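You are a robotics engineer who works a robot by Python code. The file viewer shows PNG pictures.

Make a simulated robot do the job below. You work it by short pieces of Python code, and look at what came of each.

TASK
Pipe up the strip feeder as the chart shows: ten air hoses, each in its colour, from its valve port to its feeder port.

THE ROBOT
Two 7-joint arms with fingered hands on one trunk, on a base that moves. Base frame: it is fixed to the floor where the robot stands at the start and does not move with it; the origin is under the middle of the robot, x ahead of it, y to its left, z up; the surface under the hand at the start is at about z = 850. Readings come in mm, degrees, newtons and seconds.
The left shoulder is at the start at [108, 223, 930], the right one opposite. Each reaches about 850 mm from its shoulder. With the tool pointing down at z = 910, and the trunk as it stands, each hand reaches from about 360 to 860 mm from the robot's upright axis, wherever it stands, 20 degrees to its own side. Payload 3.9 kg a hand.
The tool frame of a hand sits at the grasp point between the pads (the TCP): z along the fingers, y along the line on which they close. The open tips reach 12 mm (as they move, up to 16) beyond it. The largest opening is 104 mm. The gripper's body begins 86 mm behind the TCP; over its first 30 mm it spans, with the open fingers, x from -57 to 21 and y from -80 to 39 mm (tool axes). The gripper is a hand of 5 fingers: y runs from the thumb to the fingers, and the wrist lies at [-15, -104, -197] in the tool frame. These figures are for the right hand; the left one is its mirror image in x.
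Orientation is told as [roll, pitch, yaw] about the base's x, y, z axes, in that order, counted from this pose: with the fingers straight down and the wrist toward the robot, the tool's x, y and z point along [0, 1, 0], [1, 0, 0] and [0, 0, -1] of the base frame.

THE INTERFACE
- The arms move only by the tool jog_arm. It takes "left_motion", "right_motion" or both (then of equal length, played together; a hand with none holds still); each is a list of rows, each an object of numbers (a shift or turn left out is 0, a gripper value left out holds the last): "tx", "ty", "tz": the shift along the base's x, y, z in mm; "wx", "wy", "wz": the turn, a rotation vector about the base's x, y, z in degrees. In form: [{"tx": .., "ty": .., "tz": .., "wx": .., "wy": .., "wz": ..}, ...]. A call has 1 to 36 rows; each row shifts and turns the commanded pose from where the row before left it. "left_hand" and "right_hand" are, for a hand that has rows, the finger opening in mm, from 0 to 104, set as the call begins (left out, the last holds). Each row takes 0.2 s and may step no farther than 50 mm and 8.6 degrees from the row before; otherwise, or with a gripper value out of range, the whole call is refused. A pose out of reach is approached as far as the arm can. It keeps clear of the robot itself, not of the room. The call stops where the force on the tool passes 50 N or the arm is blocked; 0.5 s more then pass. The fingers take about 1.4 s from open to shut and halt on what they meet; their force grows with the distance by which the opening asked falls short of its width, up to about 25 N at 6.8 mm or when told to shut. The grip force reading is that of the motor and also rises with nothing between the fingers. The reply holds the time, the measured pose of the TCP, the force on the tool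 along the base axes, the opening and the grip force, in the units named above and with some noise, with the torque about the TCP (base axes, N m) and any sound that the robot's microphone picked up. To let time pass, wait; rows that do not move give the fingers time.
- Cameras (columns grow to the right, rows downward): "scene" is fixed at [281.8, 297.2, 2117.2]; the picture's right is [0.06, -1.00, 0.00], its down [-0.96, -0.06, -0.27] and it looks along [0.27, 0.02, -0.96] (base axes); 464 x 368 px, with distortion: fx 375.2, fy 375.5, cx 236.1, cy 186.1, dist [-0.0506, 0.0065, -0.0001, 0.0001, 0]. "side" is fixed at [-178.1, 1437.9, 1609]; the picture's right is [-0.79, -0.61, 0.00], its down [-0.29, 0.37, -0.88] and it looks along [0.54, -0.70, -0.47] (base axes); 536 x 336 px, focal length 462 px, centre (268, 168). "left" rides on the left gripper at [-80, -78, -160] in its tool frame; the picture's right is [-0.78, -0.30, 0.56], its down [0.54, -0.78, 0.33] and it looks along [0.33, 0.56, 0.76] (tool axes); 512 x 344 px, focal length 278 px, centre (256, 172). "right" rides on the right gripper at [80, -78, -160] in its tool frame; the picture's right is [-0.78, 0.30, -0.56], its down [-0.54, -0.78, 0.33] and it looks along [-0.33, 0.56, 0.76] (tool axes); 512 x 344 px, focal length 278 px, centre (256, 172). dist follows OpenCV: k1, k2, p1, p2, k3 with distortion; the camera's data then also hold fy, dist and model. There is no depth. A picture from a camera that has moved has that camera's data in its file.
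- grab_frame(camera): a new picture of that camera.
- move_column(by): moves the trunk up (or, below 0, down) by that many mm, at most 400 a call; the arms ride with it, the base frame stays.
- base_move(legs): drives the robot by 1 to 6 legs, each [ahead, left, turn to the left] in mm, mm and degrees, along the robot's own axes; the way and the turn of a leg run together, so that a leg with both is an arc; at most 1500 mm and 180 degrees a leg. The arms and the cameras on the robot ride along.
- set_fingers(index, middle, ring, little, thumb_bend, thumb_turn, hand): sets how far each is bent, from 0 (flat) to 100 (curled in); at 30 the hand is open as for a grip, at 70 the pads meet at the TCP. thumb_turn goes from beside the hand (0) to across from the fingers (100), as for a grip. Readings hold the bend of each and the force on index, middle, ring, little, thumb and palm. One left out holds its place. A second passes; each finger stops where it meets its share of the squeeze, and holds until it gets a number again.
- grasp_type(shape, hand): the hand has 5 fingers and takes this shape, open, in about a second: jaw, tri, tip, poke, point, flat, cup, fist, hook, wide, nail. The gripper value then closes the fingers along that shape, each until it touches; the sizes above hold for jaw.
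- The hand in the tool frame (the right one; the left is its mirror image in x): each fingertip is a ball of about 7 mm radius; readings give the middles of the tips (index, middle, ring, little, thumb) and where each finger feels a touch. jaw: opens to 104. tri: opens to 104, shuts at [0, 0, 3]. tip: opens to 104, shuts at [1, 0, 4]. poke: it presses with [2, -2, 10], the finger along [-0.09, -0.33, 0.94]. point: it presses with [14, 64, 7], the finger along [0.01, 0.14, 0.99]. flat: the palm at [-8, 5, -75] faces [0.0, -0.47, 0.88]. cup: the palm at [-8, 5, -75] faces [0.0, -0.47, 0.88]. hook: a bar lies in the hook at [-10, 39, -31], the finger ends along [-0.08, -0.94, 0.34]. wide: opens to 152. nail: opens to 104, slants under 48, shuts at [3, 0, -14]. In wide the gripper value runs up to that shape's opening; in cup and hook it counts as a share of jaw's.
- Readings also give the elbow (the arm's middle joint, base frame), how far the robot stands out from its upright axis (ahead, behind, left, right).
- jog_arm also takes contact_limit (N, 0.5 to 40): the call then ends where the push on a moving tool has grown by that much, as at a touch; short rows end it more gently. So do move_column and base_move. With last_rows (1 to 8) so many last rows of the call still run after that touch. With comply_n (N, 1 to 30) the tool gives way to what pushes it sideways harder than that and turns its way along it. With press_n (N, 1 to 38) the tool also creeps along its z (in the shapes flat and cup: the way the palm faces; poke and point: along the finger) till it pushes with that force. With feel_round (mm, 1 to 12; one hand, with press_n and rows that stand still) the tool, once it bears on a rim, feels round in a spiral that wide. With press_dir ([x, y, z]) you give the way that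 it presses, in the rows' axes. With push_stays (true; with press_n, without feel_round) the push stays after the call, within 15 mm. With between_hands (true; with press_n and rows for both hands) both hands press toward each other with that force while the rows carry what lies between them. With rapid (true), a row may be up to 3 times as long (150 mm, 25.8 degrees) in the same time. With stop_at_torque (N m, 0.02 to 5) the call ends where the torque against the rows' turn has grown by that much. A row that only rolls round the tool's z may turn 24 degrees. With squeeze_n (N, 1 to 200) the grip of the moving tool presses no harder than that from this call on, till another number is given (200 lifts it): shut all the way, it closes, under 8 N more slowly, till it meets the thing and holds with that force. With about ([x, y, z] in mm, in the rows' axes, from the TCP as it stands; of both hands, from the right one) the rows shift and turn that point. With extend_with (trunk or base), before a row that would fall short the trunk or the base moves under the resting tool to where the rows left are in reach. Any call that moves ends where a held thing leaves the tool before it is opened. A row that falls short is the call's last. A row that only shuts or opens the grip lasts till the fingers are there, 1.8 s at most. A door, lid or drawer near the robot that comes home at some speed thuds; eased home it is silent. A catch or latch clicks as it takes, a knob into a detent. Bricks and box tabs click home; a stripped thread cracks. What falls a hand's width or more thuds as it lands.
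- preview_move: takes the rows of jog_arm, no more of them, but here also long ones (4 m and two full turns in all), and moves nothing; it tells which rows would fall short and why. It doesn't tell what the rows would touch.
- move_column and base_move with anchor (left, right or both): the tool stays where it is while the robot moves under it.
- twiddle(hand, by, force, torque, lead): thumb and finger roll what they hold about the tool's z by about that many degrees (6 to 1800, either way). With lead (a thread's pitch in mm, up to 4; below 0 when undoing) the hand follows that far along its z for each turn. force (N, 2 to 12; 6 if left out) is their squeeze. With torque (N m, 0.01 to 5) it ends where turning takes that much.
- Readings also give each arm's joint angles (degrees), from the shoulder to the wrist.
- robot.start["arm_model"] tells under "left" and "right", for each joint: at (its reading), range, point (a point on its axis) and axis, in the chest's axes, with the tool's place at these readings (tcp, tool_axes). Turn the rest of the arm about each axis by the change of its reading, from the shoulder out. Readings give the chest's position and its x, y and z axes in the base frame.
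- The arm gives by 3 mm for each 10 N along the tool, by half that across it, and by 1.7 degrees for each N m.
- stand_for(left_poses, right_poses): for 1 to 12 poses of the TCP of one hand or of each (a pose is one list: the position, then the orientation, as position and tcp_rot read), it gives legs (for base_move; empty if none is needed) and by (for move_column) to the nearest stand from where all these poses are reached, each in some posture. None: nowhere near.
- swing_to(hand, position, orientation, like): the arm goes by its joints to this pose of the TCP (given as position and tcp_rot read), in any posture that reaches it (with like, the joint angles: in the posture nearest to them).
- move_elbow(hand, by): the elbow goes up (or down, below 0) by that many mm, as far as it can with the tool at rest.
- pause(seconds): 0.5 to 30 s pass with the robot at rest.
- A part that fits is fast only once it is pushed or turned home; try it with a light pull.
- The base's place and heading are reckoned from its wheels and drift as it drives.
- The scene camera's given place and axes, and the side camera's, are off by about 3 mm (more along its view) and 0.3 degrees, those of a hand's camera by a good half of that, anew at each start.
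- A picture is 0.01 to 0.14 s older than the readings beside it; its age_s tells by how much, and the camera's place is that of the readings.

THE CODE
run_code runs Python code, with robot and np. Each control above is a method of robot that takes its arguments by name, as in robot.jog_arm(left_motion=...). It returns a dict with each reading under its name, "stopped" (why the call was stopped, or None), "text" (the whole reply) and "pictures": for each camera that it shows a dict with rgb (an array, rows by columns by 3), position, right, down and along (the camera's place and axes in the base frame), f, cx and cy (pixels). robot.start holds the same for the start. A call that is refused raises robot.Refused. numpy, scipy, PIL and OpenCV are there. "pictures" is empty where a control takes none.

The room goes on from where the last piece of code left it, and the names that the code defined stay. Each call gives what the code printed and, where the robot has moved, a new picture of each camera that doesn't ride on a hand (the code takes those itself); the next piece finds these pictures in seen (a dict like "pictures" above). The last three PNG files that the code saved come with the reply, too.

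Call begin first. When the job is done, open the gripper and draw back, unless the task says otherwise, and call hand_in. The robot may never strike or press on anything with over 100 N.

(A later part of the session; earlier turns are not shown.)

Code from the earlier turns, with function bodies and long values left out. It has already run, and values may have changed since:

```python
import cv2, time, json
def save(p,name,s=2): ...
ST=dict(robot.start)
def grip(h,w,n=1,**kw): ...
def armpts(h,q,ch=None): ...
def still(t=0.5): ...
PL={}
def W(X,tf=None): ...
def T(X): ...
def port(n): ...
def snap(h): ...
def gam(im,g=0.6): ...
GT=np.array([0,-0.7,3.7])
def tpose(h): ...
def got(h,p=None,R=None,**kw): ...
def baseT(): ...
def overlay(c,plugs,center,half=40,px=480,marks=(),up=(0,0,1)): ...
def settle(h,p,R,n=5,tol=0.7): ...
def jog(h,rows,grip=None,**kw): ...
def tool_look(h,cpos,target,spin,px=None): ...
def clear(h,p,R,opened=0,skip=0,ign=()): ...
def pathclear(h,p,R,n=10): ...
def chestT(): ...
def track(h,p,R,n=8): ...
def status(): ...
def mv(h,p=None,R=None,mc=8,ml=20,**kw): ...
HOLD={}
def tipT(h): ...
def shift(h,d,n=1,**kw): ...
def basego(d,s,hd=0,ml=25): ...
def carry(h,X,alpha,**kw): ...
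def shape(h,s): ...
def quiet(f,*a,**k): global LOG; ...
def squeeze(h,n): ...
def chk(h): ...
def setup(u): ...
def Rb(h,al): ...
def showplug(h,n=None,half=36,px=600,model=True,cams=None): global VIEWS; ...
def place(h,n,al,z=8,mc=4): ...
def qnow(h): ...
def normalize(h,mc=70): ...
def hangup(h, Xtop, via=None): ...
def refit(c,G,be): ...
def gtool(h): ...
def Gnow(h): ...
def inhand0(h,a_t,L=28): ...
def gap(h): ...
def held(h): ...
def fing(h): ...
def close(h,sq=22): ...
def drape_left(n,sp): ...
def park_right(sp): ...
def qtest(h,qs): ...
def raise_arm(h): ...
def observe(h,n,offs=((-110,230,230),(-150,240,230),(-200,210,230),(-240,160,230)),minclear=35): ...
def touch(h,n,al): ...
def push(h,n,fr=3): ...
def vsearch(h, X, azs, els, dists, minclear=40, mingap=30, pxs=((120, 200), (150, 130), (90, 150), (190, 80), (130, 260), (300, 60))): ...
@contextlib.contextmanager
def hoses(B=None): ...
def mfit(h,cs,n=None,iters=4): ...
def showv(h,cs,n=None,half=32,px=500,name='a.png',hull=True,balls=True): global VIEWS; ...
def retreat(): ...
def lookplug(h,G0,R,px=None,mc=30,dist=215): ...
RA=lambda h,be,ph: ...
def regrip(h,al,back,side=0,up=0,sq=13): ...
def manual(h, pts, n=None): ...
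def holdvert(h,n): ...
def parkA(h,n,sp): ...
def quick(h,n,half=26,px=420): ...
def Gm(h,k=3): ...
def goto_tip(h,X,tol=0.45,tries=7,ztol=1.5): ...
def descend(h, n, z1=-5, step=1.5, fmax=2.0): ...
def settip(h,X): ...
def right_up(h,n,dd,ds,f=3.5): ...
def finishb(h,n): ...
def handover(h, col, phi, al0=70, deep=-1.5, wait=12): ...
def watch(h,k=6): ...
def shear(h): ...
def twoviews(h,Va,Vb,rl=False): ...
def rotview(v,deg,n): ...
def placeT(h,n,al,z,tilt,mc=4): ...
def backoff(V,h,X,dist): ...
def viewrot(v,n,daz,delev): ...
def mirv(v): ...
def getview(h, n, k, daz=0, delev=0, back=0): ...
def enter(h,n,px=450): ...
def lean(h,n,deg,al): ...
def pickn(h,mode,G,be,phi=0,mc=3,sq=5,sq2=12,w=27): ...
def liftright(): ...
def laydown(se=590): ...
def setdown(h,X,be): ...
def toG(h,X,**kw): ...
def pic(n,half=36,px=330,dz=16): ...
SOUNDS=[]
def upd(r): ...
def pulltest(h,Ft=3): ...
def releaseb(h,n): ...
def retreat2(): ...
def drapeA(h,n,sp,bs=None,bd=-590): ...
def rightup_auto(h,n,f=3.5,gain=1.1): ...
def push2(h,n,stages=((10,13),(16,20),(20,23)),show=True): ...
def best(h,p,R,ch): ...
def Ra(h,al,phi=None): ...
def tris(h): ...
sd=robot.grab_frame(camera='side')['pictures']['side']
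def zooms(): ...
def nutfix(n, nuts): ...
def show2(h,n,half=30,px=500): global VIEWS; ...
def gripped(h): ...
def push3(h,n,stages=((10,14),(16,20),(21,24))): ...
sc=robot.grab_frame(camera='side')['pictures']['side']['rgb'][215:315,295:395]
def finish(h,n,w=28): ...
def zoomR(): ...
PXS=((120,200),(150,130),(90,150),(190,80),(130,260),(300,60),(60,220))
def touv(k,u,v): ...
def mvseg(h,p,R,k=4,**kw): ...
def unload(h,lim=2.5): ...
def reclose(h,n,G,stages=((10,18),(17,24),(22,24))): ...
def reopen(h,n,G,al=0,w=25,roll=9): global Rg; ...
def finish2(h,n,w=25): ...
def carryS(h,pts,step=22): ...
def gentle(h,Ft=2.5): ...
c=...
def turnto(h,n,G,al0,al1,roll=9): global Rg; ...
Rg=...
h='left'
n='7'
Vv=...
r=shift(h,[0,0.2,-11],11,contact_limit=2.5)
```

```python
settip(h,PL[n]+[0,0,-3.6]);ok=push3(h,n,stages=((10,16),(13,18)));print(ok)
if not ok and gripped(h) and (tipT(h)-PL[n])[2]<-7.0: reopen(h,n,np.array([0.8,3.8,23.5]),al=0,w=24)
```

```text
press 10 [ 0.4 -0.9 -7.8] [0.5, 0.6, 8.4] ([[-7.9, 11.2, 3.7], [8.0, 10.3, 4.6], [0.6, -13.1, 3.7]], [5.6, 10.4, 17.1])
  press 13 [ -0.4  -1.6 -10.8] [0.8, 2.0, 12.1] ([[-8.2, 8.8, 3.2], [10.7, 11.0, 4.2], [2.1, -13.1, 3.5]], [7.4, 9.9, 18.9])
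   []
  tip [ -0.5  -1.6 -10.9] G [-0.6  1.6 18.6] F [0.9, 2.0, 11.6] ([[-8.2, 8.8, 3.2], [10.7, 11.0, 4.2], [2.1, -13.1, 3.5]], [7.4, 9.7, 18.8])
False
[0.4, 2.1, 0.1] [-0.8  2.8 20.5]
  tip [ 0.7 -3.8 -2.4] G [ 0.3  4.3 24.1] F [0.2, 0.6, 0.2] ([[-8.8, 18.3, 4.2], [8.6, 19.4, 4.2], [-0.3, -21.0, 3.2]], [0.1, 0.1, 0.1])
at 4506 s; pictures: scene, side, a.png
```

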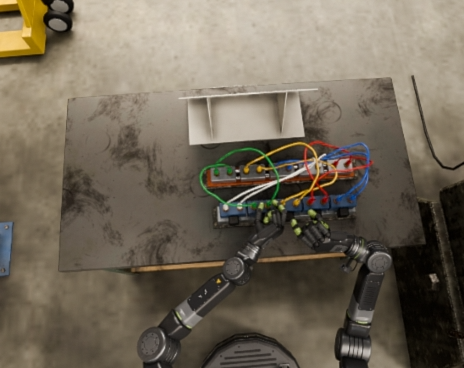

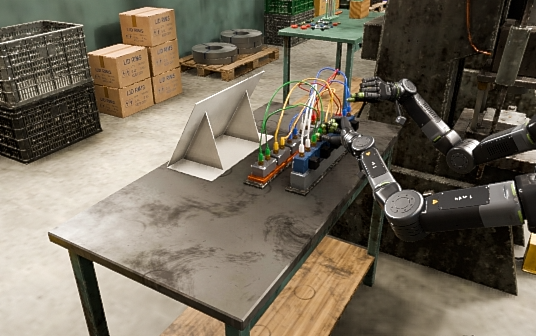

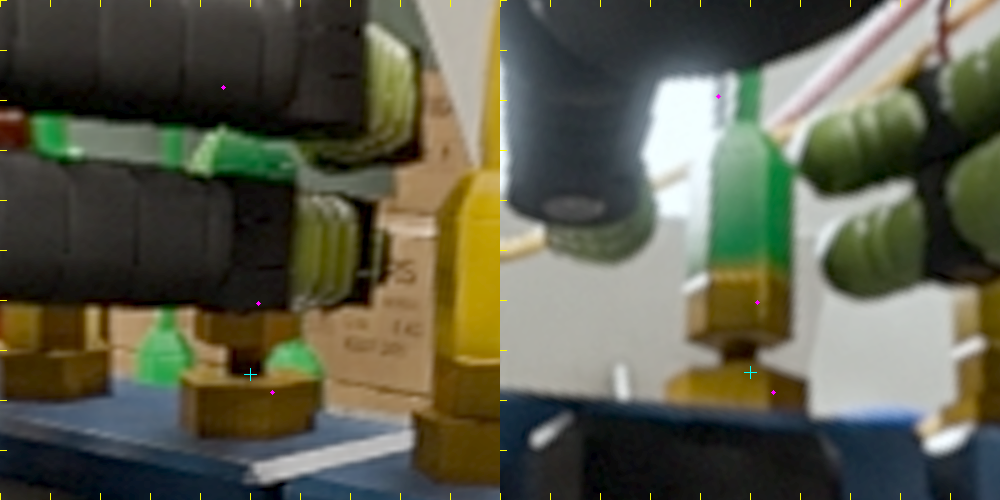

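```python
G1=PL[n]+[1.5,3.5,24.6];got(h,G1-Rg@GT,Rg,step=3,ang=2);settle(h,G1-Rg@GT,Rg,n=3,tol=0.6)
quiet(close,h,12);squeeze(h,12);fing(h);squeeze(h,24);fing(h)
p_,R_=tpose(h);HOLD[h]=(R_.T@(PL[n]+[0,0,-9.5]-p_),R_.T@np.array([0,0,-1.]))
if ST[h+'_gripper_force']>18 and np.linalg.norm(ST[h+'_force'][:2])<4:
    ok=push3(h,n,stages=((12,24),(23,24)));print(ok)
else: show2(h,n,half=36)
```

```text
gap 22.9 gf 8.2 ff [4.5, 3.0, 0.0, 0.0, 6.9, 0.1] tips [-8.6, 11.3, 4.4] [9.0, 12.9, 3.2] [-0.6, -10.8, 3.4] G [  2.5  69.7 996.2] F [0.7, -0.5, 0.8]
  gap 21.9 gf 16.3 ff [8.9, 6.7, 0.0, 0.0, 14.9, 0.1] tips [-10.5, 10.2, 3.8] [7.4, 11.9, 2.9] [-0.6, -10.8, 3.4] G [  2.2  69.9 995.9] F [0.4, -1.7, 0.6]
  tip [  0.    0.  -10.1] G [ 2.1  4.1 25.7] F [0.3, -1.0, 0.9] ([[-9.0, 11.1, 4.6], [9.0, 11.3, 2.6], [0.5, -10.7, 2.4]], [9.1, 6.8, 16.0])
at 4512 s; pictures: scene, side, a.png
```

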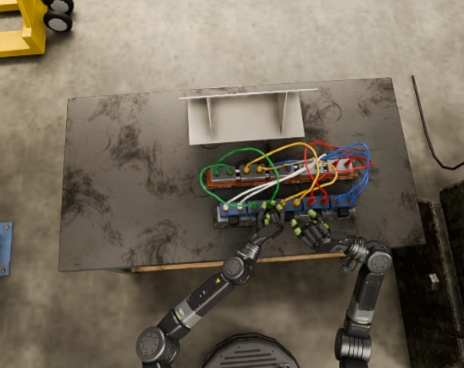

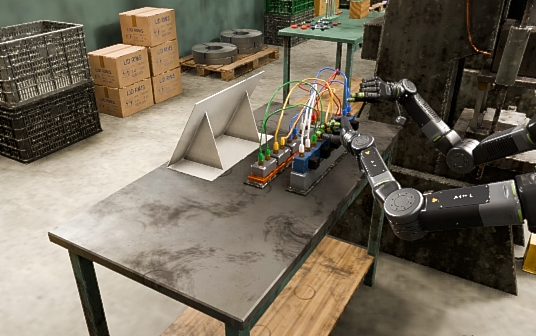

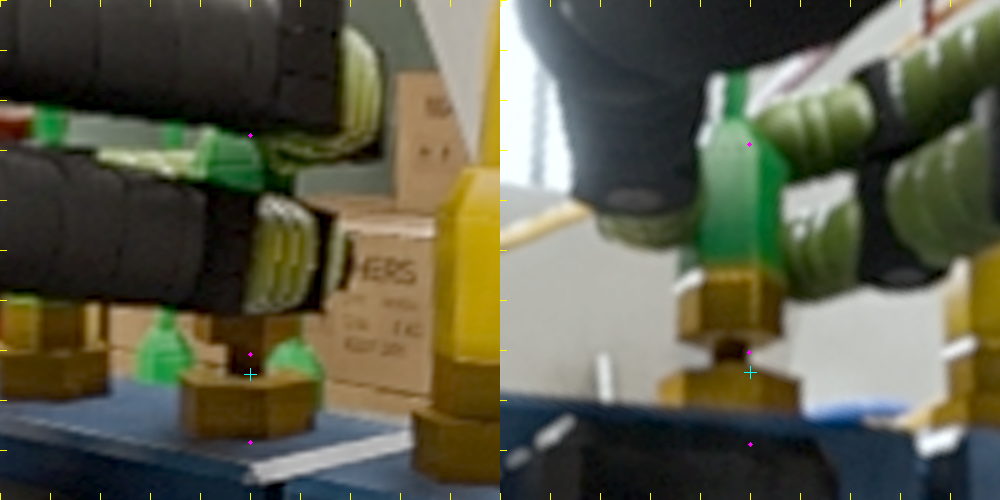

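```python
ok=push3(h,n,stages=((12,24),))
if not ok and np.linalg.norm(ST[h+'_force'][:2])<3.5 and min(tris(h)[1])>5:
    ok=push3(h,n,stages=((23,24),))
print(ok)
```

```text
press 12 [ -0.6  -1.5 -13.3] [0.3, -1.0, 10.9] ([[-7.5, 12.1, 4.6], [10.2, 13.3, 4.0], [3.4, -10.0, 1.8]], [11.8, 14.2, 21.8])
   []
  tip [ -0.5  -1.5 -13.3] G [ 1.5  2.  24.7] F [1.0, -0.9, 10.9] ([[-7.5, 12.1, 4.6], [10.2, 13.3, 4.0], [3.4, -10.0, 1.8]], [11.9, 14.3, 21.8])
  press 23 [ -0.2  -1.1 -18.1] [1.5, 0.4, 21.5] ([[-7.2, 11.1, 5.1], [10.2, 13.3, 4.0], [2.7, -9.4, 1.7]], [11.3, 17.0, 22.2])
   ['heard: snap']
  tip [ -0.2  -1.2 -18.2] G [ 1.4  2.9 20.1] F [2.5, 0.3, 21.0] ([[-7.2, 11.1, 5.1], [10.2, 13.3, 4.0], [4.0, -10.3, 1.6]], [11.3, 17.0, 22.0])
True
at 4518 s; pictures: scene, side, a.png
```

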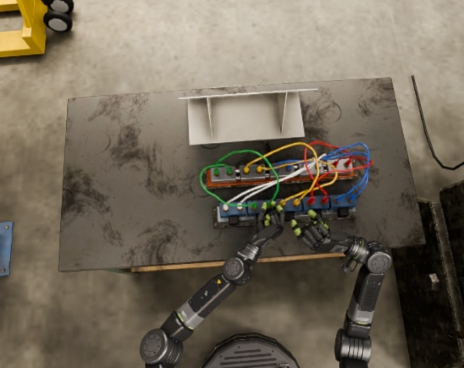

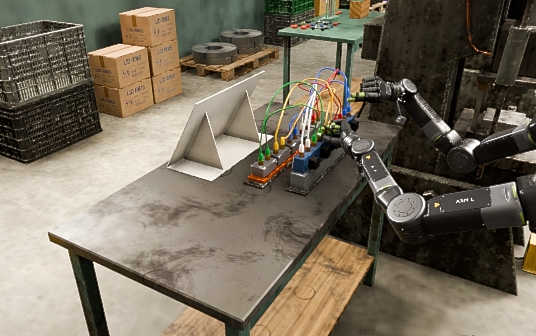

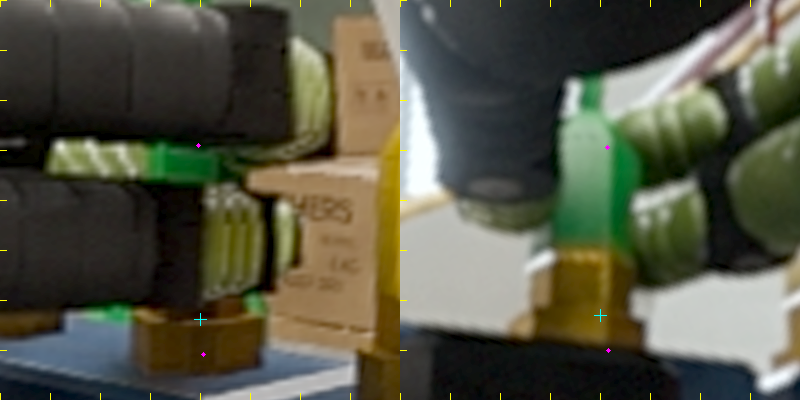

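```python
gentle(h,2.0);jog(h,[{}]*6,press_n=14,press_dir=[0,0,-1]);print(ST[h+'_force']);finish2(h,n,w=24);zooms()
```

```text
pull F -4.7 dz 2.3
  back [0.7, -0.1, 9.0]
[1.7, 0.0, 13.6]
  open F [-0.2, 0.8, -0.4] [0.1, 0.0, 0.0]
   None [0.9, 0.0, 0.5]
   None [-0.9, 0.7, 0.6]
at 4545 s; pictures: scene, side, a.png, z.png
```

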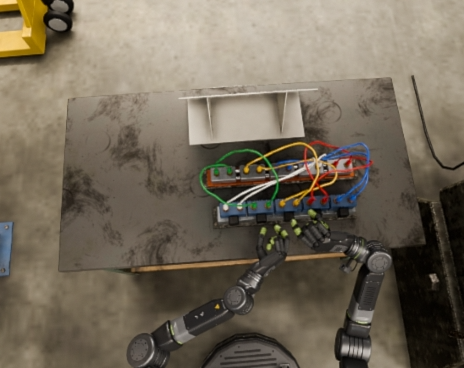

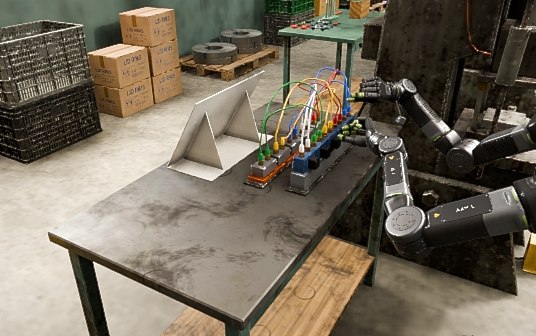

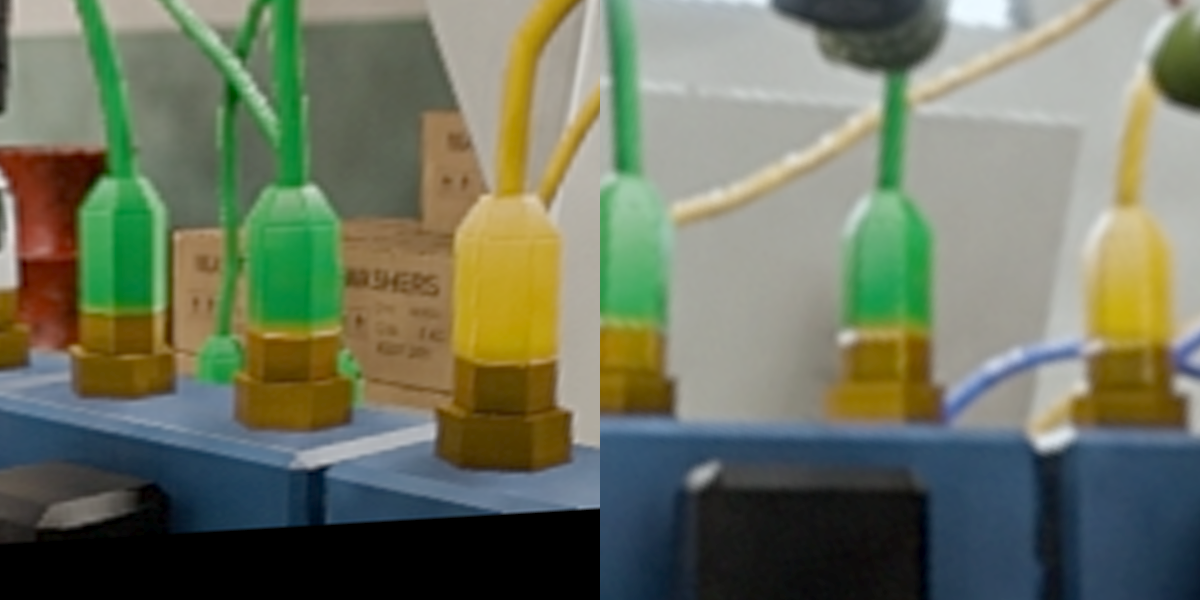

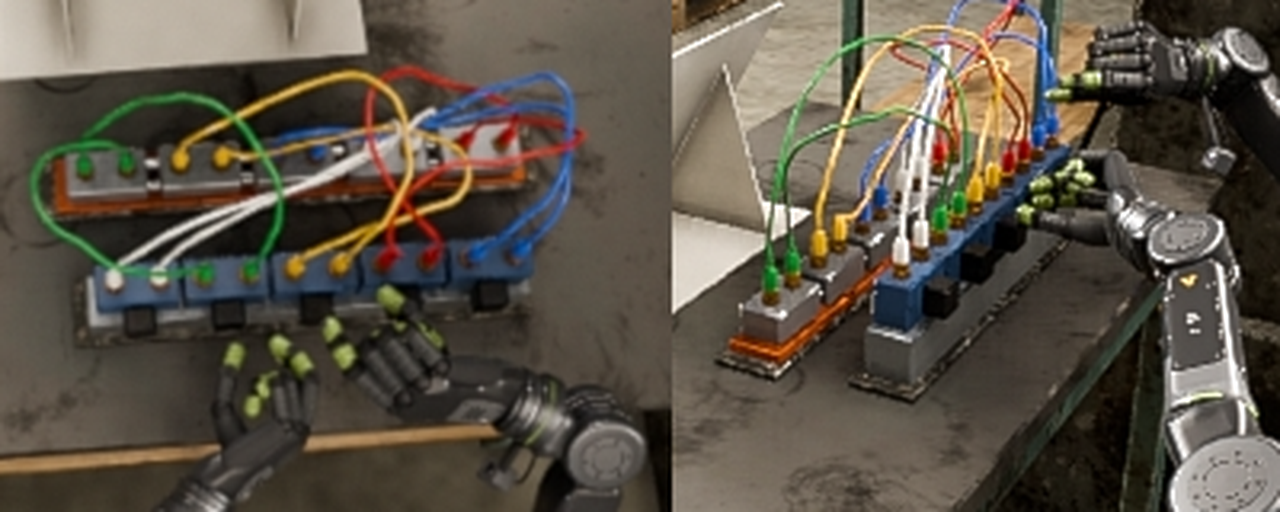

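```python
mv('right',[-200,-130,1130],step=30);mv('right',[-260,-170,1130],step=30)
def shotrow(c,names,half=26,px=300):
    out=[]
    for k in names:
        im=gam(overlay(c,[],port(k)+[0,0,12],half=half,px=px)['ov'],0.7).copy();cv2.putText(im,k,(6,26),cv2.FONT_HERSHEY_SIMPLEX,0.9,(255,0,255),2);out.append(im)
    return out
VI=[]
for s_,names in ((120,['10','9','8']),(15,['7','6','5'])):
    with hoses(): mv('left',[-62,s_,1035],Ra('left',10,8),step=25)
    still(1.5);VI+=shotrow(snap('left'),names)
basego(-722,20)
for s_,names in ((-110,['4','3']),(-190,['2','1'])):
    with hoses(): mv('left',[-62,s_,1035],Ra('left',5,8),step=25)
    still(1.5);VI+=shotrow(snap('left'),names)
save(np.vstack([np.hstack(VI[:5]),np.hstack(VI[5:])]),'a.png',1);status()
```

```text
base [-723.5   13.     0.9] up 170.0
left [ -59.7 -190.  1033.4] elbow [-378.1  179.5 1059.2] hand (46.0, 'plug1', 0) links (203, 'sol', 7) q [ 82  -7 -80  67   0 -41 -10]
right [-261.7 -304.5 1131.4] elbow [-542.5 -381.4  889.5] hand (40.8, 'guard', 22) links (48, 'guard', 7) q [ 32  30  33 104 115 -86 -97]
at 4561 s; pictures: scene, side, a.png
```

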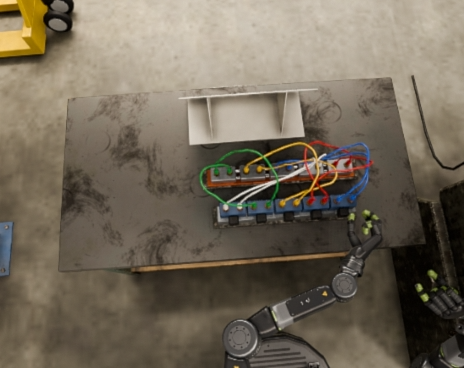

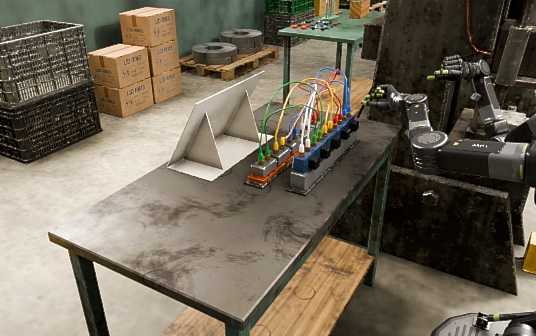

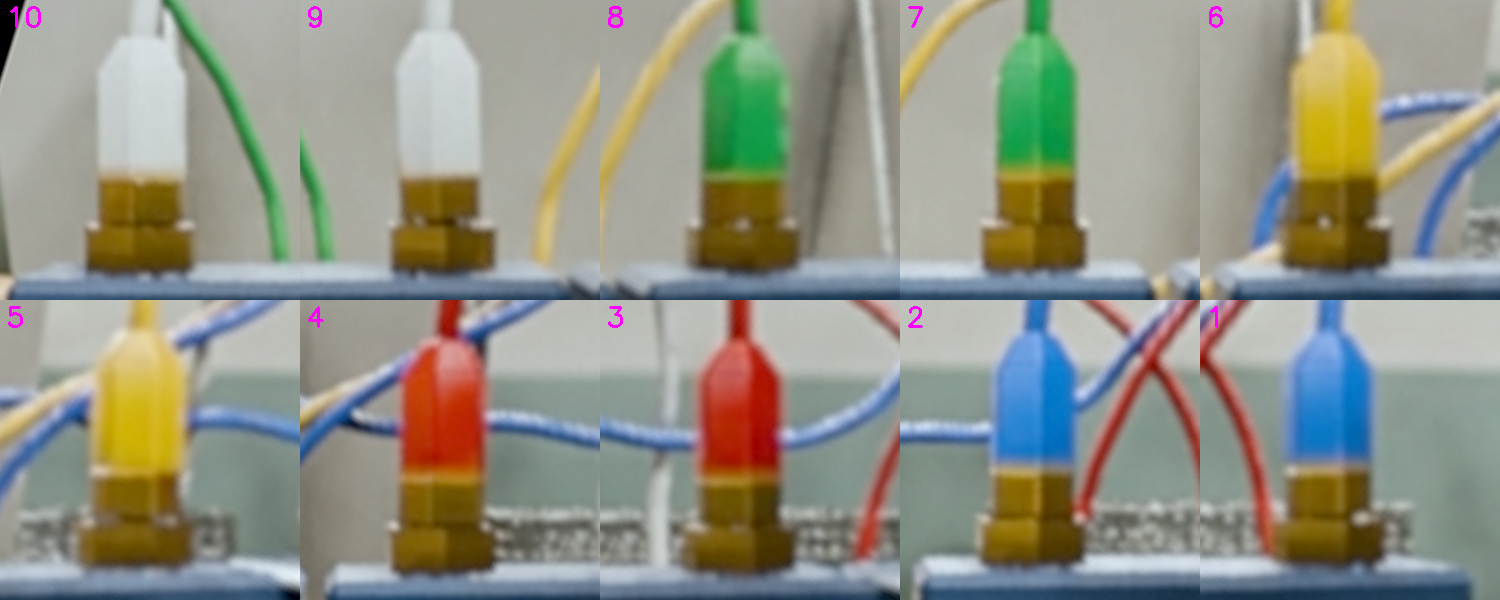

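```python
mv('left',[-200,-20,1080],Ra('left',5,25),step=30);mv('left',[-270,150,1080],Ra('left',0,45),step=30)
mvseg('right',[-130,-300,1150],tpose('right')[1],k=2,step=25)
HB={'loopR':([-25,-285,851],[215,300,1230]),'chart':([262,-115,851],[480,335,1200])}
with hoses(HB):
    Vv=vsearch('right',PL['B']+[0,0,12],(66,72,60,78),(14,18,22,26),(280,310,340,380),minclear=24,pxs=PXS)
    mvseg('right',*Vv,k=4,step=25)
still(1.5);c=snap('right')
save(np.hstack(shotrow(c,'ABCDE')),'a.png',1);save(gam(overlay(c,[],port('C')+[0,0,20],half=130,px=900)['ov'],0.7),'b.png',1)
```

```text
seg (82, 'guard', 6) [  42   30   25   91  111  -85 -103]
  seg (112, 'wheel', 7) [  54   30   17   75  107  -85 -110]
Traceback (most recent call last):
  File "code448", line 5, in <module>
    Vv=vsearch('right',PL['B']+[0,0,12],(66,72,60,78),(14,18,22,26),(280,310,340,380),minclear=24,pxs=PXS)
  File "code164", line 26, in vsearch
    raise Stop('no view %d'%len(C))
Stop: no view 1733
at 4568 s; pictures: scene, side
```

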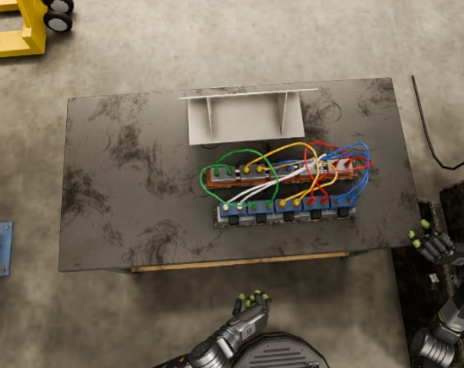

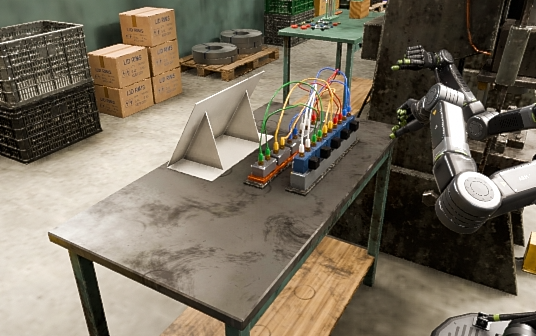

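```python
with hoses(HB):
    Vv=vsearch('right',PL['B']+[0,0,12],(52,58,46,40),(14,18,10,22),(320,350,380,410),minclear=24,pxs=PXS)
    mvseg('right',*Vv,k=4,step=25)
still(1.5);c=snap('right');print(T(c['position']))
save(np.hstack(shotrow(c,'FEDCBA',px=280)),'a.png',1);save(gam(overlay(c,[],port('C')+[0,0,20],half=130,px=900)['ov'],0.7),'b.png',1)
```

```text
Traceback (most recent call last):
  File "code449", line 2, in <module>
    Vv=vsearch('right',PL['B']+[0,0,12],(52,58,46,40),(14,18,10,22),(320,350,380,410),minclear=24,pxs=PXS)
  File "code164", line 26, in vsearch
    raise Stop('no view %d'%len(C))
Stop: no view 2447
at 4568 s; pictures: none, as the robot has not moved
```

```python
status();print(baseT())
X=PL['B']+[0,0,12]
with hoses(HB):
    for dd,a_,e_ in [(320,52,14),(380,46,14),(380,40,18)]:
        ar,er=np.radians([a_,e_]);cp=X+dd*np.array([-np.cos(ar)*np.cos(er),-np.sin(ar)*np.cos(er),np.sin(er)])
        for px in [(90,150),(60,220),(190,80)]:
            for sp in (-90,-60,-30):
                p,R=tool_look('right',cp,X,sp,px);lk,q=track('right',p,R,5);Xq=armpts('right',q,chestT())[0]
                print(dd,a_,px,sp,p.round(),clear('right',p,R),pathclear('right',p,R),lk,round(np.linalg.norm(Xq-p)))
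```

```text
left [-268.1  150.8 1080.1] elbow [-514.4  513.4 1121.4] hand (235.3, 'sol', 0) links (392, 'table', 0) q [ 91  59 -63 128  82 -58 -34]
right [-128.5 -301.1 1150.5] elbow [-459.  -373.1  954.4] hand (83.4, 'wheel', 22) links (112, 'wheel', 7) q [  54   30   17   75  107  -85 -110]
[-723.5   13.     0.9]
320 52 (90, 150) -90 [  94. -309. 1058.] (-0.5, 'loopR', 1) ((-2.7, 'loopR', 1), 421) (118, 'wheel', 7) 90
320 52 (90, 150) -60 [ 121. -341. 1022.] (36.0, 'loopR', 1) ((11.6, 'loopR', 0), 425) (123, 'wheel', 7) 121
320 52 (90, 150) -30 [ 126. -362.  972.] (60.6, 'loopR', 0) ((20.5, 'loopR', 0), 428) (123, 'table', 7) 135
320 52 (60, 220) -90 [  64. -283. 1072.] (-9.0, 'loopR', 1) ((-9.0, 'loopR', 1), 418) (118, 'wheel', 7) 89
320 52 (60, 220) -60 [ 102. -319. 1054.] (15.0, 'loopR', 0) ((4.7, 'loopR', 0), 423) (122, 'wheel', 7) 125
320 52 (60, 220) -30 [ 125. -350. 1013.] (49.7, 'loopR', 0) ((16.2, 'loopR', 0), 427) (118, 'table', 7) 136
320 52 (190, 80) -90 [ 123. -345. 1002.] (23.4, 'loopR', 2) ((11.0, 'loopR', 1), 423) (115, 'wheel', 7) 93
320 52 (190, 80) -60 [ 120. -358.  952.] (45.9, 'loopR', 2) ((17.3, 'loopR', 0), 425) (121, 'wheel', 7) 119
320 52 (190, 80) -30 [  97. -355.  906.] (36.4, 'table', 5) ((18.9, 'loopR', 0), 425) (119, 'guard', 3) 130
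380 46 (90, 150) -90 [  40. -346. 1073.] (34.9, 'loopR', 1) ((21.2, 'loopR', 0), 422) (114, 'wheel', 7) 24
380 46 (90, 150) -60 [  63. -381. 1037.] (74.9, 'loopR', 1) ((35.7, 'loopR', 0), 427) (118, 'guard', 3) 54
380 46 (90, 150) -30 [  66. -402.  986.] (88.7, 'press', 22) ((42.4, 'loopR', 0), 429) (116, 'guard', 3) 63
380 46 (60, 220) -90 [  13. -317. 1086.] (9.5, 'loopR', 1) ((6.8, 'loopR', 0), 420) (114, 'wheel', 7) 33
380 46 (60, 220) -60 [  47. -357. 1068.] (52.9, 'loopR', 0) ((27.4, 'loopR', 0), 425) (119, 'wheel', 7) 57
380 46 (60, 220) -30 [  66. -390. 1027.] (90.3, 'loopR', 0) ((39.2, 'loopR', 0), 429) (120, 'guard', 3) 71
380 46 (190, 80) -90 [  65. -384. 1017.] (60.3, 'loopR', 2) ((34.6, 'loopR', 1), 425) (111, 'wheel', 7) 23
380 46 (190, 80) -60 [  61. -398.  967.] (84.2, 'loopR', 2) ((40.5, 'loopR', 0), 427) (112, 'guard', 3) 58
380 46 (190, 80) -30 [  38. -392.  920.] (51.0, 'table', 5) ((43.5, 'loopR', 0), 427) (111, 'guard', 3) 71
380 40 (90, 150) -90 [  31. -329. 1085.] (13.2, 'loopR', 2) ((9.4, 'loopR', 1), 420) (113, 'wheel', 7) 0
380 40 (90, 150) -60 [  48. -367. 1050.] (59.7, 'loopR', 1) ((30.5, 'loopR', 0), 425) (118, 'guard', 3) 3
380 40 (90, 150) -30 [  47. -390. 1001.] (90.8, 'loopR', 0) ((42.4, 'loopR', 0), 427) (116, 'guard', 4) 7
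380 40 (60, 220) -90 [   7. -296. 1099.] (-9.0, 'loopR', 1) ((-9.0, 'loopR', 1), 417) (114, 'wheel', 7) 0
380 40 (60, 220) -60 [  37. -340. 1081.] (35.6, 'loopR', 1) ((19.4, 'loopR', 0), 423) (119, 'wheel', 7) 21
380 40 (60, 220) -30 [  50. -377. 1041.] (77.6, 'loopR', 0) ((36.7, 'loopR', 0), 427) (120, 'guard', 4) 10
380 40 (190, 80) -90 [  49. -372. 1030.] (38.6, 'loopR', 4) ((29.6, 'loopR', 1), 423) (109, 'wheel', 7) 0
380 40 (190, 80) -60 [  41. -387.  981.] (70.5, 'loopR', 2) ((39.7, 'loopR', 0), 425) (112, 'guard', 3) 13
380 40 (190, 80) -30 [  16. -380.  936.] (67.2, 'table', 5) ((42.6, 'loopR', 0), 425) (109, 'guard', 3) 27
at 4568 s; pictures: none, as the robot has not moved
```

```python
with hoses(HB):
    mvseg('right',[-140,-365,1090],tpose('right')[1],k=2,step=25)
    basego(-585,10)
    Vv=vsearch('right',PL['B']+[0,0,12],(52,58,46,40),(14,18,10,22),(300,330,360,390),minclear=24,pxs=PXS)
    mvseg('right',*Vv,k=4,step=25)
still(1.5);c=snap('right');print(T(c['position']))
save(np.hstack(shotrow(c,'FEDCBA',px=280)),'a.png',1);save(gam(overlay(c,[],port('C')+[0,0,20],half=130,px=900)['ov'],0.7),'b.png',1)
```

```text
seg (88, 'guard', 4) [  51   31   20   71  109  -89 -115]
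elbow right [-473.9 -387.4  949.2] None
  seg (69, 'guard', 4) [  50   32   24   65  109  -94 -120]
base [-583.3    9.4    1. ] up 170.0
view right 300 52 14 (90, 150) -45 tcp [ 138.1 -338.2  993.2] (35.0, 'loopR', 0) 470 (108, 'table', 4) [ 69.  27.  10.  28.  93. -74. -99.]
  seg (112, 'press', 7) [  52   31   21   60  105  -89 -114]
  seg (107, 'table', 4) [  54   29   18   55  101  -84 -107]
  seg (107, 'table', 4) [  59   28   14   46   96  -79 -100]
  seg (116, 'table', 4) [ 68  27  11  30  92 -74 -98]
[ -42.3 -405.  1001.2]
at 4579 s; pictures: scene, side, a.png, b.png
```

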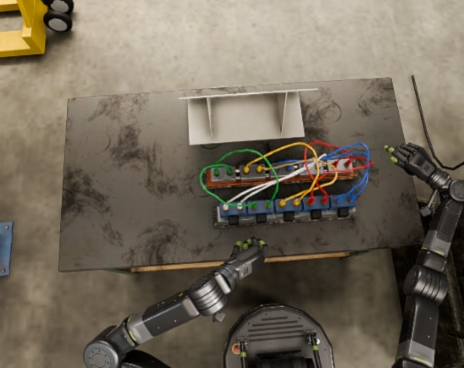

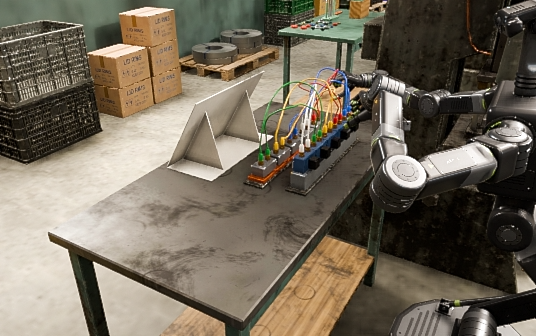

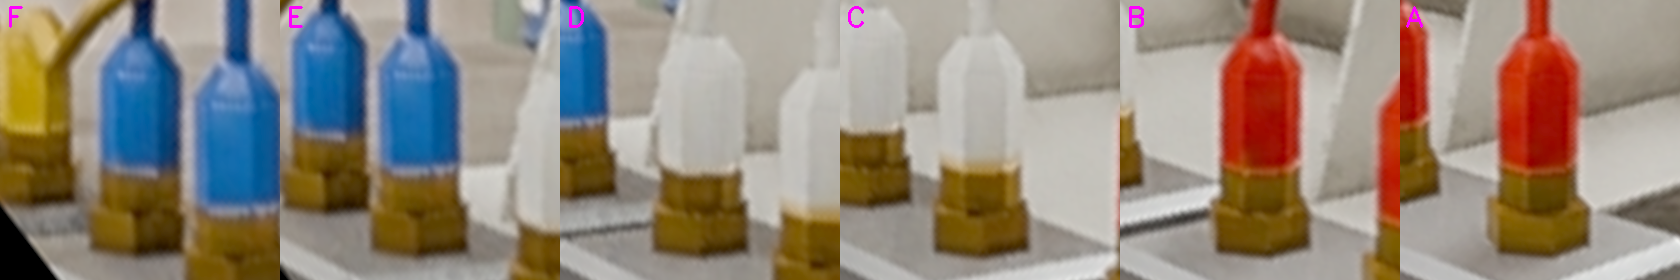

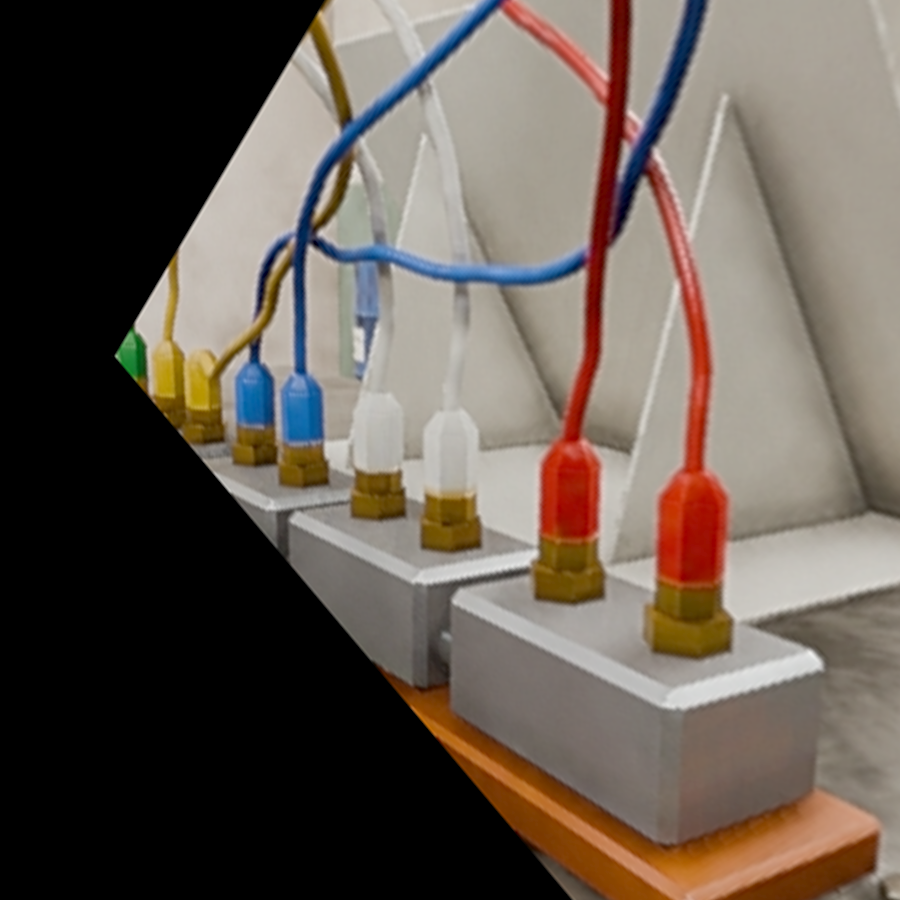

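```python
with hoses(HB):
    mvseg('right',[0,-370,1090],tpose('right')[1],k=2,step=25)
    mv('left',[-150,250,1100],step=25)
    basego(-720,20)
    mvseg('right',[-230,-200,1150],Ra('right',-15,35),k=4,step=25)
    basego(-720,250)
    mv('left',[-200,480,1100],Ra('left',-10,40),step=25)
    basego(-600,250)
    status()
    shape('left','tip');grip('left',60)
    Vv=vsearch('left',PL['J']+[0,0,12],(56,62,50,44),(14,18,10,22),(290,320,350,380),minclear=24,pxs=((190,80),(150,130),(120,200),(300,60)))
    mvseg('left',*Vv,k=3,step=25)
still(1.5);c=snap('left');print(T(c['position']))
save(np.hstack(shotrow(c,'KJHGF',px=300)),'a.png',1);save(gam(overlay(c,[],port('H')+[0,0,40],half=130,px=900)['ov'],0.7),'b.png',1)
```

```text
seg (121, 'table', 3) [ 53  31  15  62  94 -76 -76]
  seg (107, 'guard', 0) [ 45  37  20  79  97 -78 -63]
base [-719.6   25.7    0.9] up 170.0
  seg (84, 'guard', 4) [ 43  39  16  94  90 -76 -59]
  seg (80, 'guard', 0) [ 46  43   8 108  82 -78 -53]
  seg (72, 'guard', 0) [ 53  46  -2 118  73 -82 -46]
  seg (80, 'guard', 0) [ 65  45 -16 126  64 -91 -41]
base [-719.3  246.3    0.8] up 170.0
base [-602.7  251.2    0.6] up 170.0
left [ -79.3  483.1 1098.7] elbow [-428.   767.6 1108.3] hand (164.5, 'loopR', 12) links (315, 'table', 4) q [ 83  66 -55 107 108 -58 -80]
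right [-109.9   27.1 1149. ] elbow [-348.4 -199.2 1030.1] hand (69.8, 'loopR', 0) links (202, 'table', 0) q [ 65  45 -16 126  64 -91 -41]
view left 320 56 14 (300, 60) 75 tcp [118.5 368.  912.4] (27.0, 'loopR', 3) 340 (140, 'loopR', 7) [ 82.  20. -67.  45.  99. -53. -79.]
  seg (255, 'table', 3) [ 82  53 -61  96  98 -55 -72]
  seg (194, 'loopR', 7) [ 81  39 -65  76  95 -53 -71]
  seg (139, 'loopR', 7) [ 81  20 -65  47  96 -53 -78]
[ -40.3  435.7 1006.2]
at 4604 s; pictures: scene, side, a.png, b.png
```

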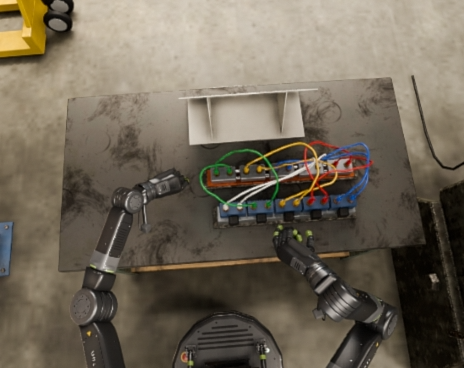

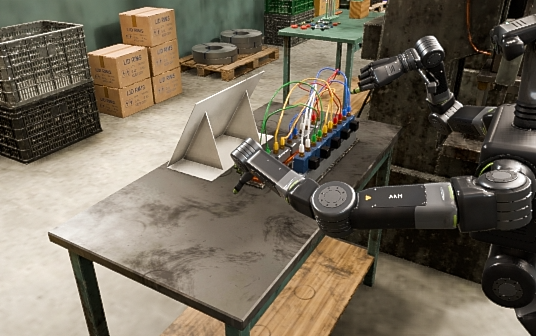

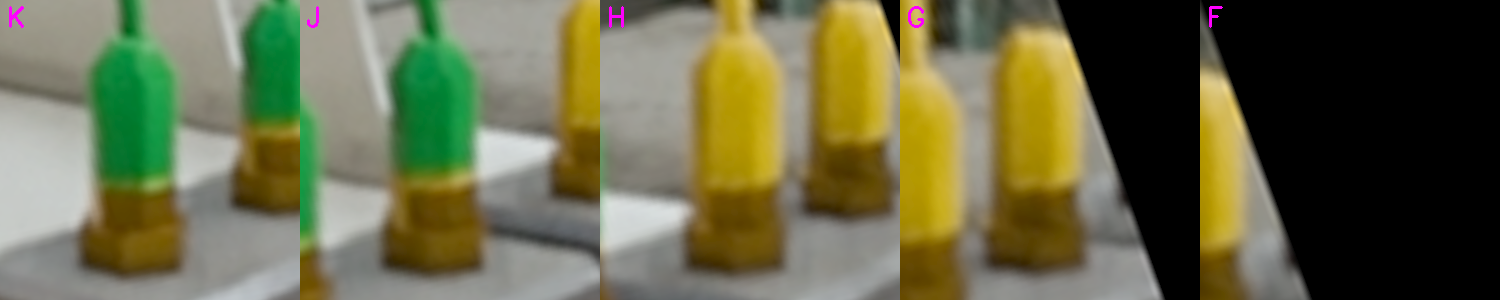

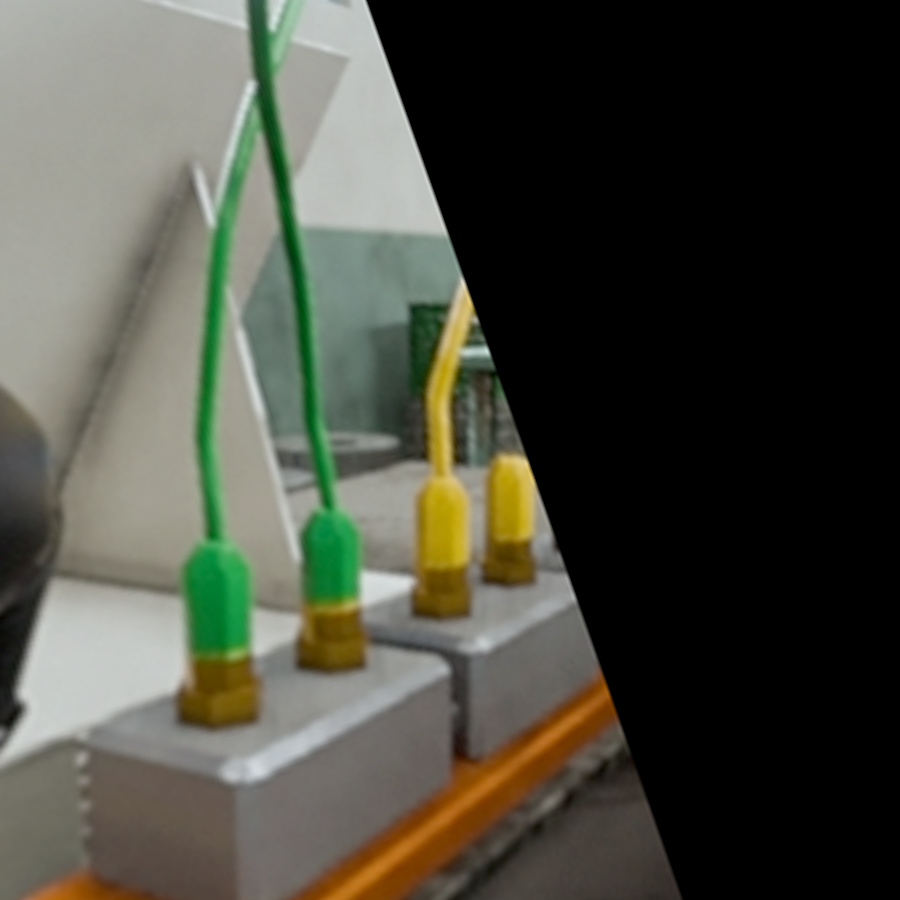

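```python
XG=PL['G']+[0,-10,35]
with hoses(HB):
    Vv=vsearch('left',XG,(60,54,66),(20,16,26),(360,390,420),minclear=24,pxs=((120,200),(90,150),(150,130)))
    mvseg('left',*Vv,k=2,step=25)
    Vr=vsearch('right',XG,(0,6,-6,12),(22,26,30),(390,420,450),minclear=24,pxs=((120,200),(90,150),(150,130),(60,220)))
    mvseg('right',*Vr,k=3,step=25)
still(1.5);cs=[snap('left'),snap('right')]
save(np.hstack([gam(overlay(c,[],W(XG),half=60,px=700)['ov'],0.75) for c in cs]),'a.png',1)
```

```text
view left 420 60 20 (90, 150) -15 tcp [ 70.3 336.8 972.6] (24.2, 'loopR', 0) 326 (141, 'table', 4) [ 72.  37. -66.  76.  94. -22.  17.]
  seg (153, 'table', 3) [ 76  28 -60  58 104 -44 -40]
  seg (147, 'table', 5) [ 74  38 -69  77  95 -21  19]
view right 390 0 22 (150, 130) -30 tcp [ -73.8  -17.9 1012.4] (26.4, 'loopR', 0) 327 (197, 'table', 4) [ 28.  24.  -1. 131.  11. -80.  21.]
  seg (197, 'table', 0) [ 49  43  -9 131  48 -83 -18]
  seg (200, 'table', 0) [ 36  34  -4 133  29 -81   2]
  seg (196, 'table', 4) [ 28  22   0 131  11 -80  19]
at 4613 s; pictures: scene, side, a.png
```

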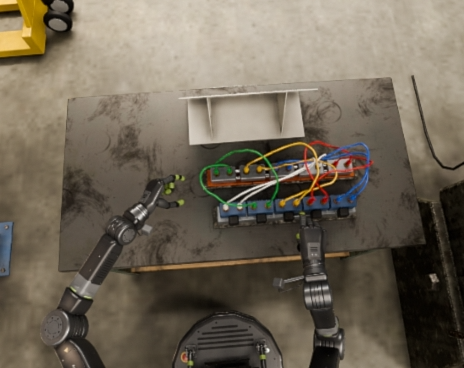

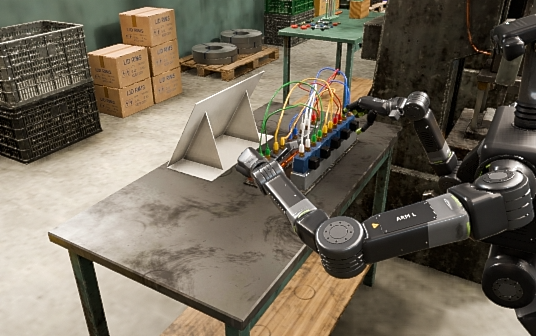

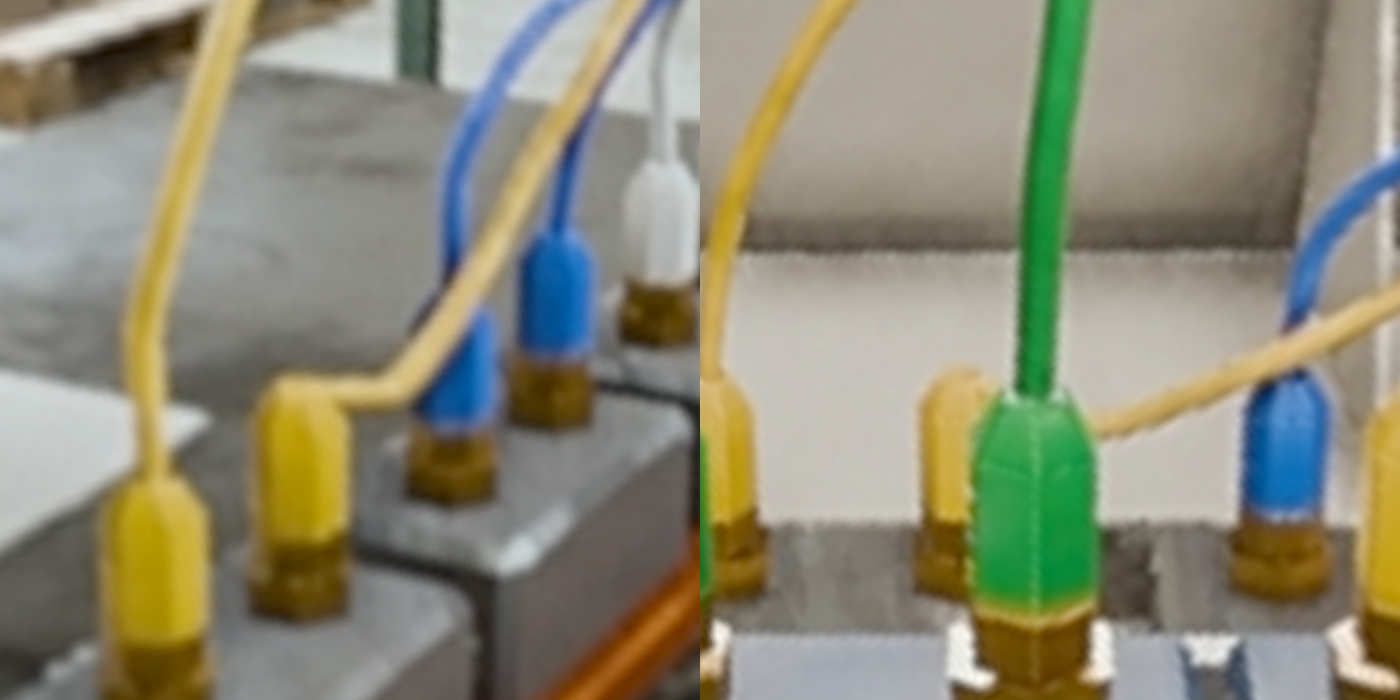

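```python
with hoses(HB):
    mv('right',[-130,-30,1100],step=25)
    mv('left',[0,430,1080],step=25)
    basego(-760,250)
    mvseg('left',[-290,450,1150],Ra('left',0,45),k=3,step=25)
    mvseg('right',[-290,40,1150],Ra('right',0,45),k=2,step=25)
    basego(-900,250)
for hh in ('left','right'): shape(hh,'jaw');grip(hh,90)
robot.pause(seconds=10);still(1);status()
sc=robot.grab_frame(camera='scene')['pictures']['scene']['rgb'];sd=robot.grab_frame(camera='side')['pictures']['side']['rgb']
s0=robot.start['pictures']['scene']['rgb'];d0=robot.start['pictures']['side']['rgb']
save(np.vstack([np.hstack([s0[:336],d0]),np.hstack([sc[:336],sd])]),'a.png',1.5)
save(np.hstack([sc[125:245,185:390],sd[60:180,230:380]]),'b.png',4.6)
import datetime;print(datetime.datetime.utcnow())
```

```text
base [-759.3  247.4    0.7] up 169.0
  seg (353, 'table', 7) [ 84  60 -60  99 103 -44  -6]
  seg (413, 'loopR', 7) [ 91  62 -59 107 101 -55 -28]
  seg (448, 'loopR', 7) [ 96  64 -56 117  99 -66 -48]
  seg (325, 'table', 0) [ 48  37   5 132  57 -93 -13]
  seg (321, 'guard', 0) [ 68  42 -11 118  83 -98 -50]
clock: 4630.6
left_position: [158.2, 546.2, 1150.2]
left_tcp_rot: [44.8, -0.1, -82.7]
left_force: [0.8, 0.7, -0.8]
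left_torque: [-0.02, 0.0, 0.02]
left_gripper_width: 58.9
left_gripper_force: 0.0
left_shape: tip
left_bend: [47.0, 93.0, 95.0, 96.0, 48.0, 100.0]
left_finger forces: [0.1, 0.0, 0.0, 0.1
Traceback (most recent call last):
  File "code454", line 7, in <module>
    basego(-900,250)
    ~~~~~~^^^^^^^^^^
  File "code62", line 18, in basego
    if r['stopped']: print(r['text'][:300]);raise Stop(r['stopped'])
                                            ^^^^^^^^^^^^^^^^^^^^^^^^
Stop: stopped in leg 1: the robot was blocked (the scanner: something stands in the base's way); the commanded pose is now the measured one
at 4631 s; pictures: scene, side
```

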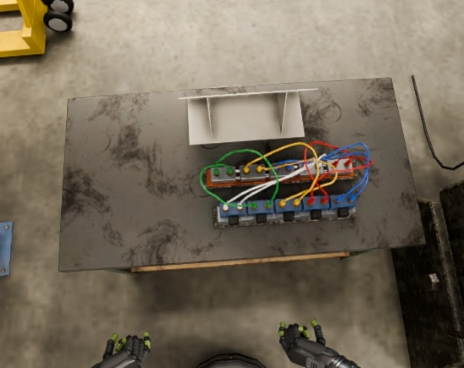

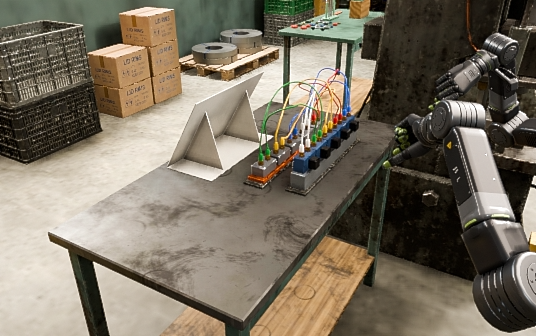

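```python
print(baseT(),SOUNDS[-3:],len(SOUNDS))
r=upd(robot.base_move(legs=[[45,0,0]]));print(r['stopped'],baseT())
for hh in ('left','right'): shape(hh,'jaw');grip(hh,90)
r=upd(robot.pause(seconds=10));print([l for l in r['text'].split('\n') if 'stands' in l or 'heard' in l]);status()
sc=robot.grab_frame(camera='scene')['pictures']['scene']['rgb'];sd=robot.grab_frame(camera='side')['pictures']['side']['rgb']
s0=robot.start['pictures']['scene']['rgb'];d0=robot.start['pictures']['side']['rgb']
save(np.vstack([np.hstack([s0[:336],d0]),np.hstack([sc[:336],sd])]),'a.png',1.5)
save(np.hstack([sc[125:245,185:390],sd[60:180,230:380]]),'b.png',4.6)
```

```text
[-810.6  251.8    0.7] [(None, 'heard: snap'), (None, 'heard: snap'), (None, 'heard: snap')] 11
None [-765.3  252.     0.9]
['stands out: [500.0, 396.0, 586.0, 516.0]']
left [-296.3  450.5 1150.9] elbow [-580.   760.9 1142.1] hand (324.2, 'table', 0) links (455, 'table', 0) q [ 96  64 -56 117  99 -66 -48]
right [-296.3   41.8 1149.4] elbow [-498.4 -182.5 1029.6] hand (297.2, 'sol', 0) links (322, 'guard', 0) q [ 68  42 -10 118  83 -98 -50]
at 4646 s; pictures: scene, side, a.png, b.png
```

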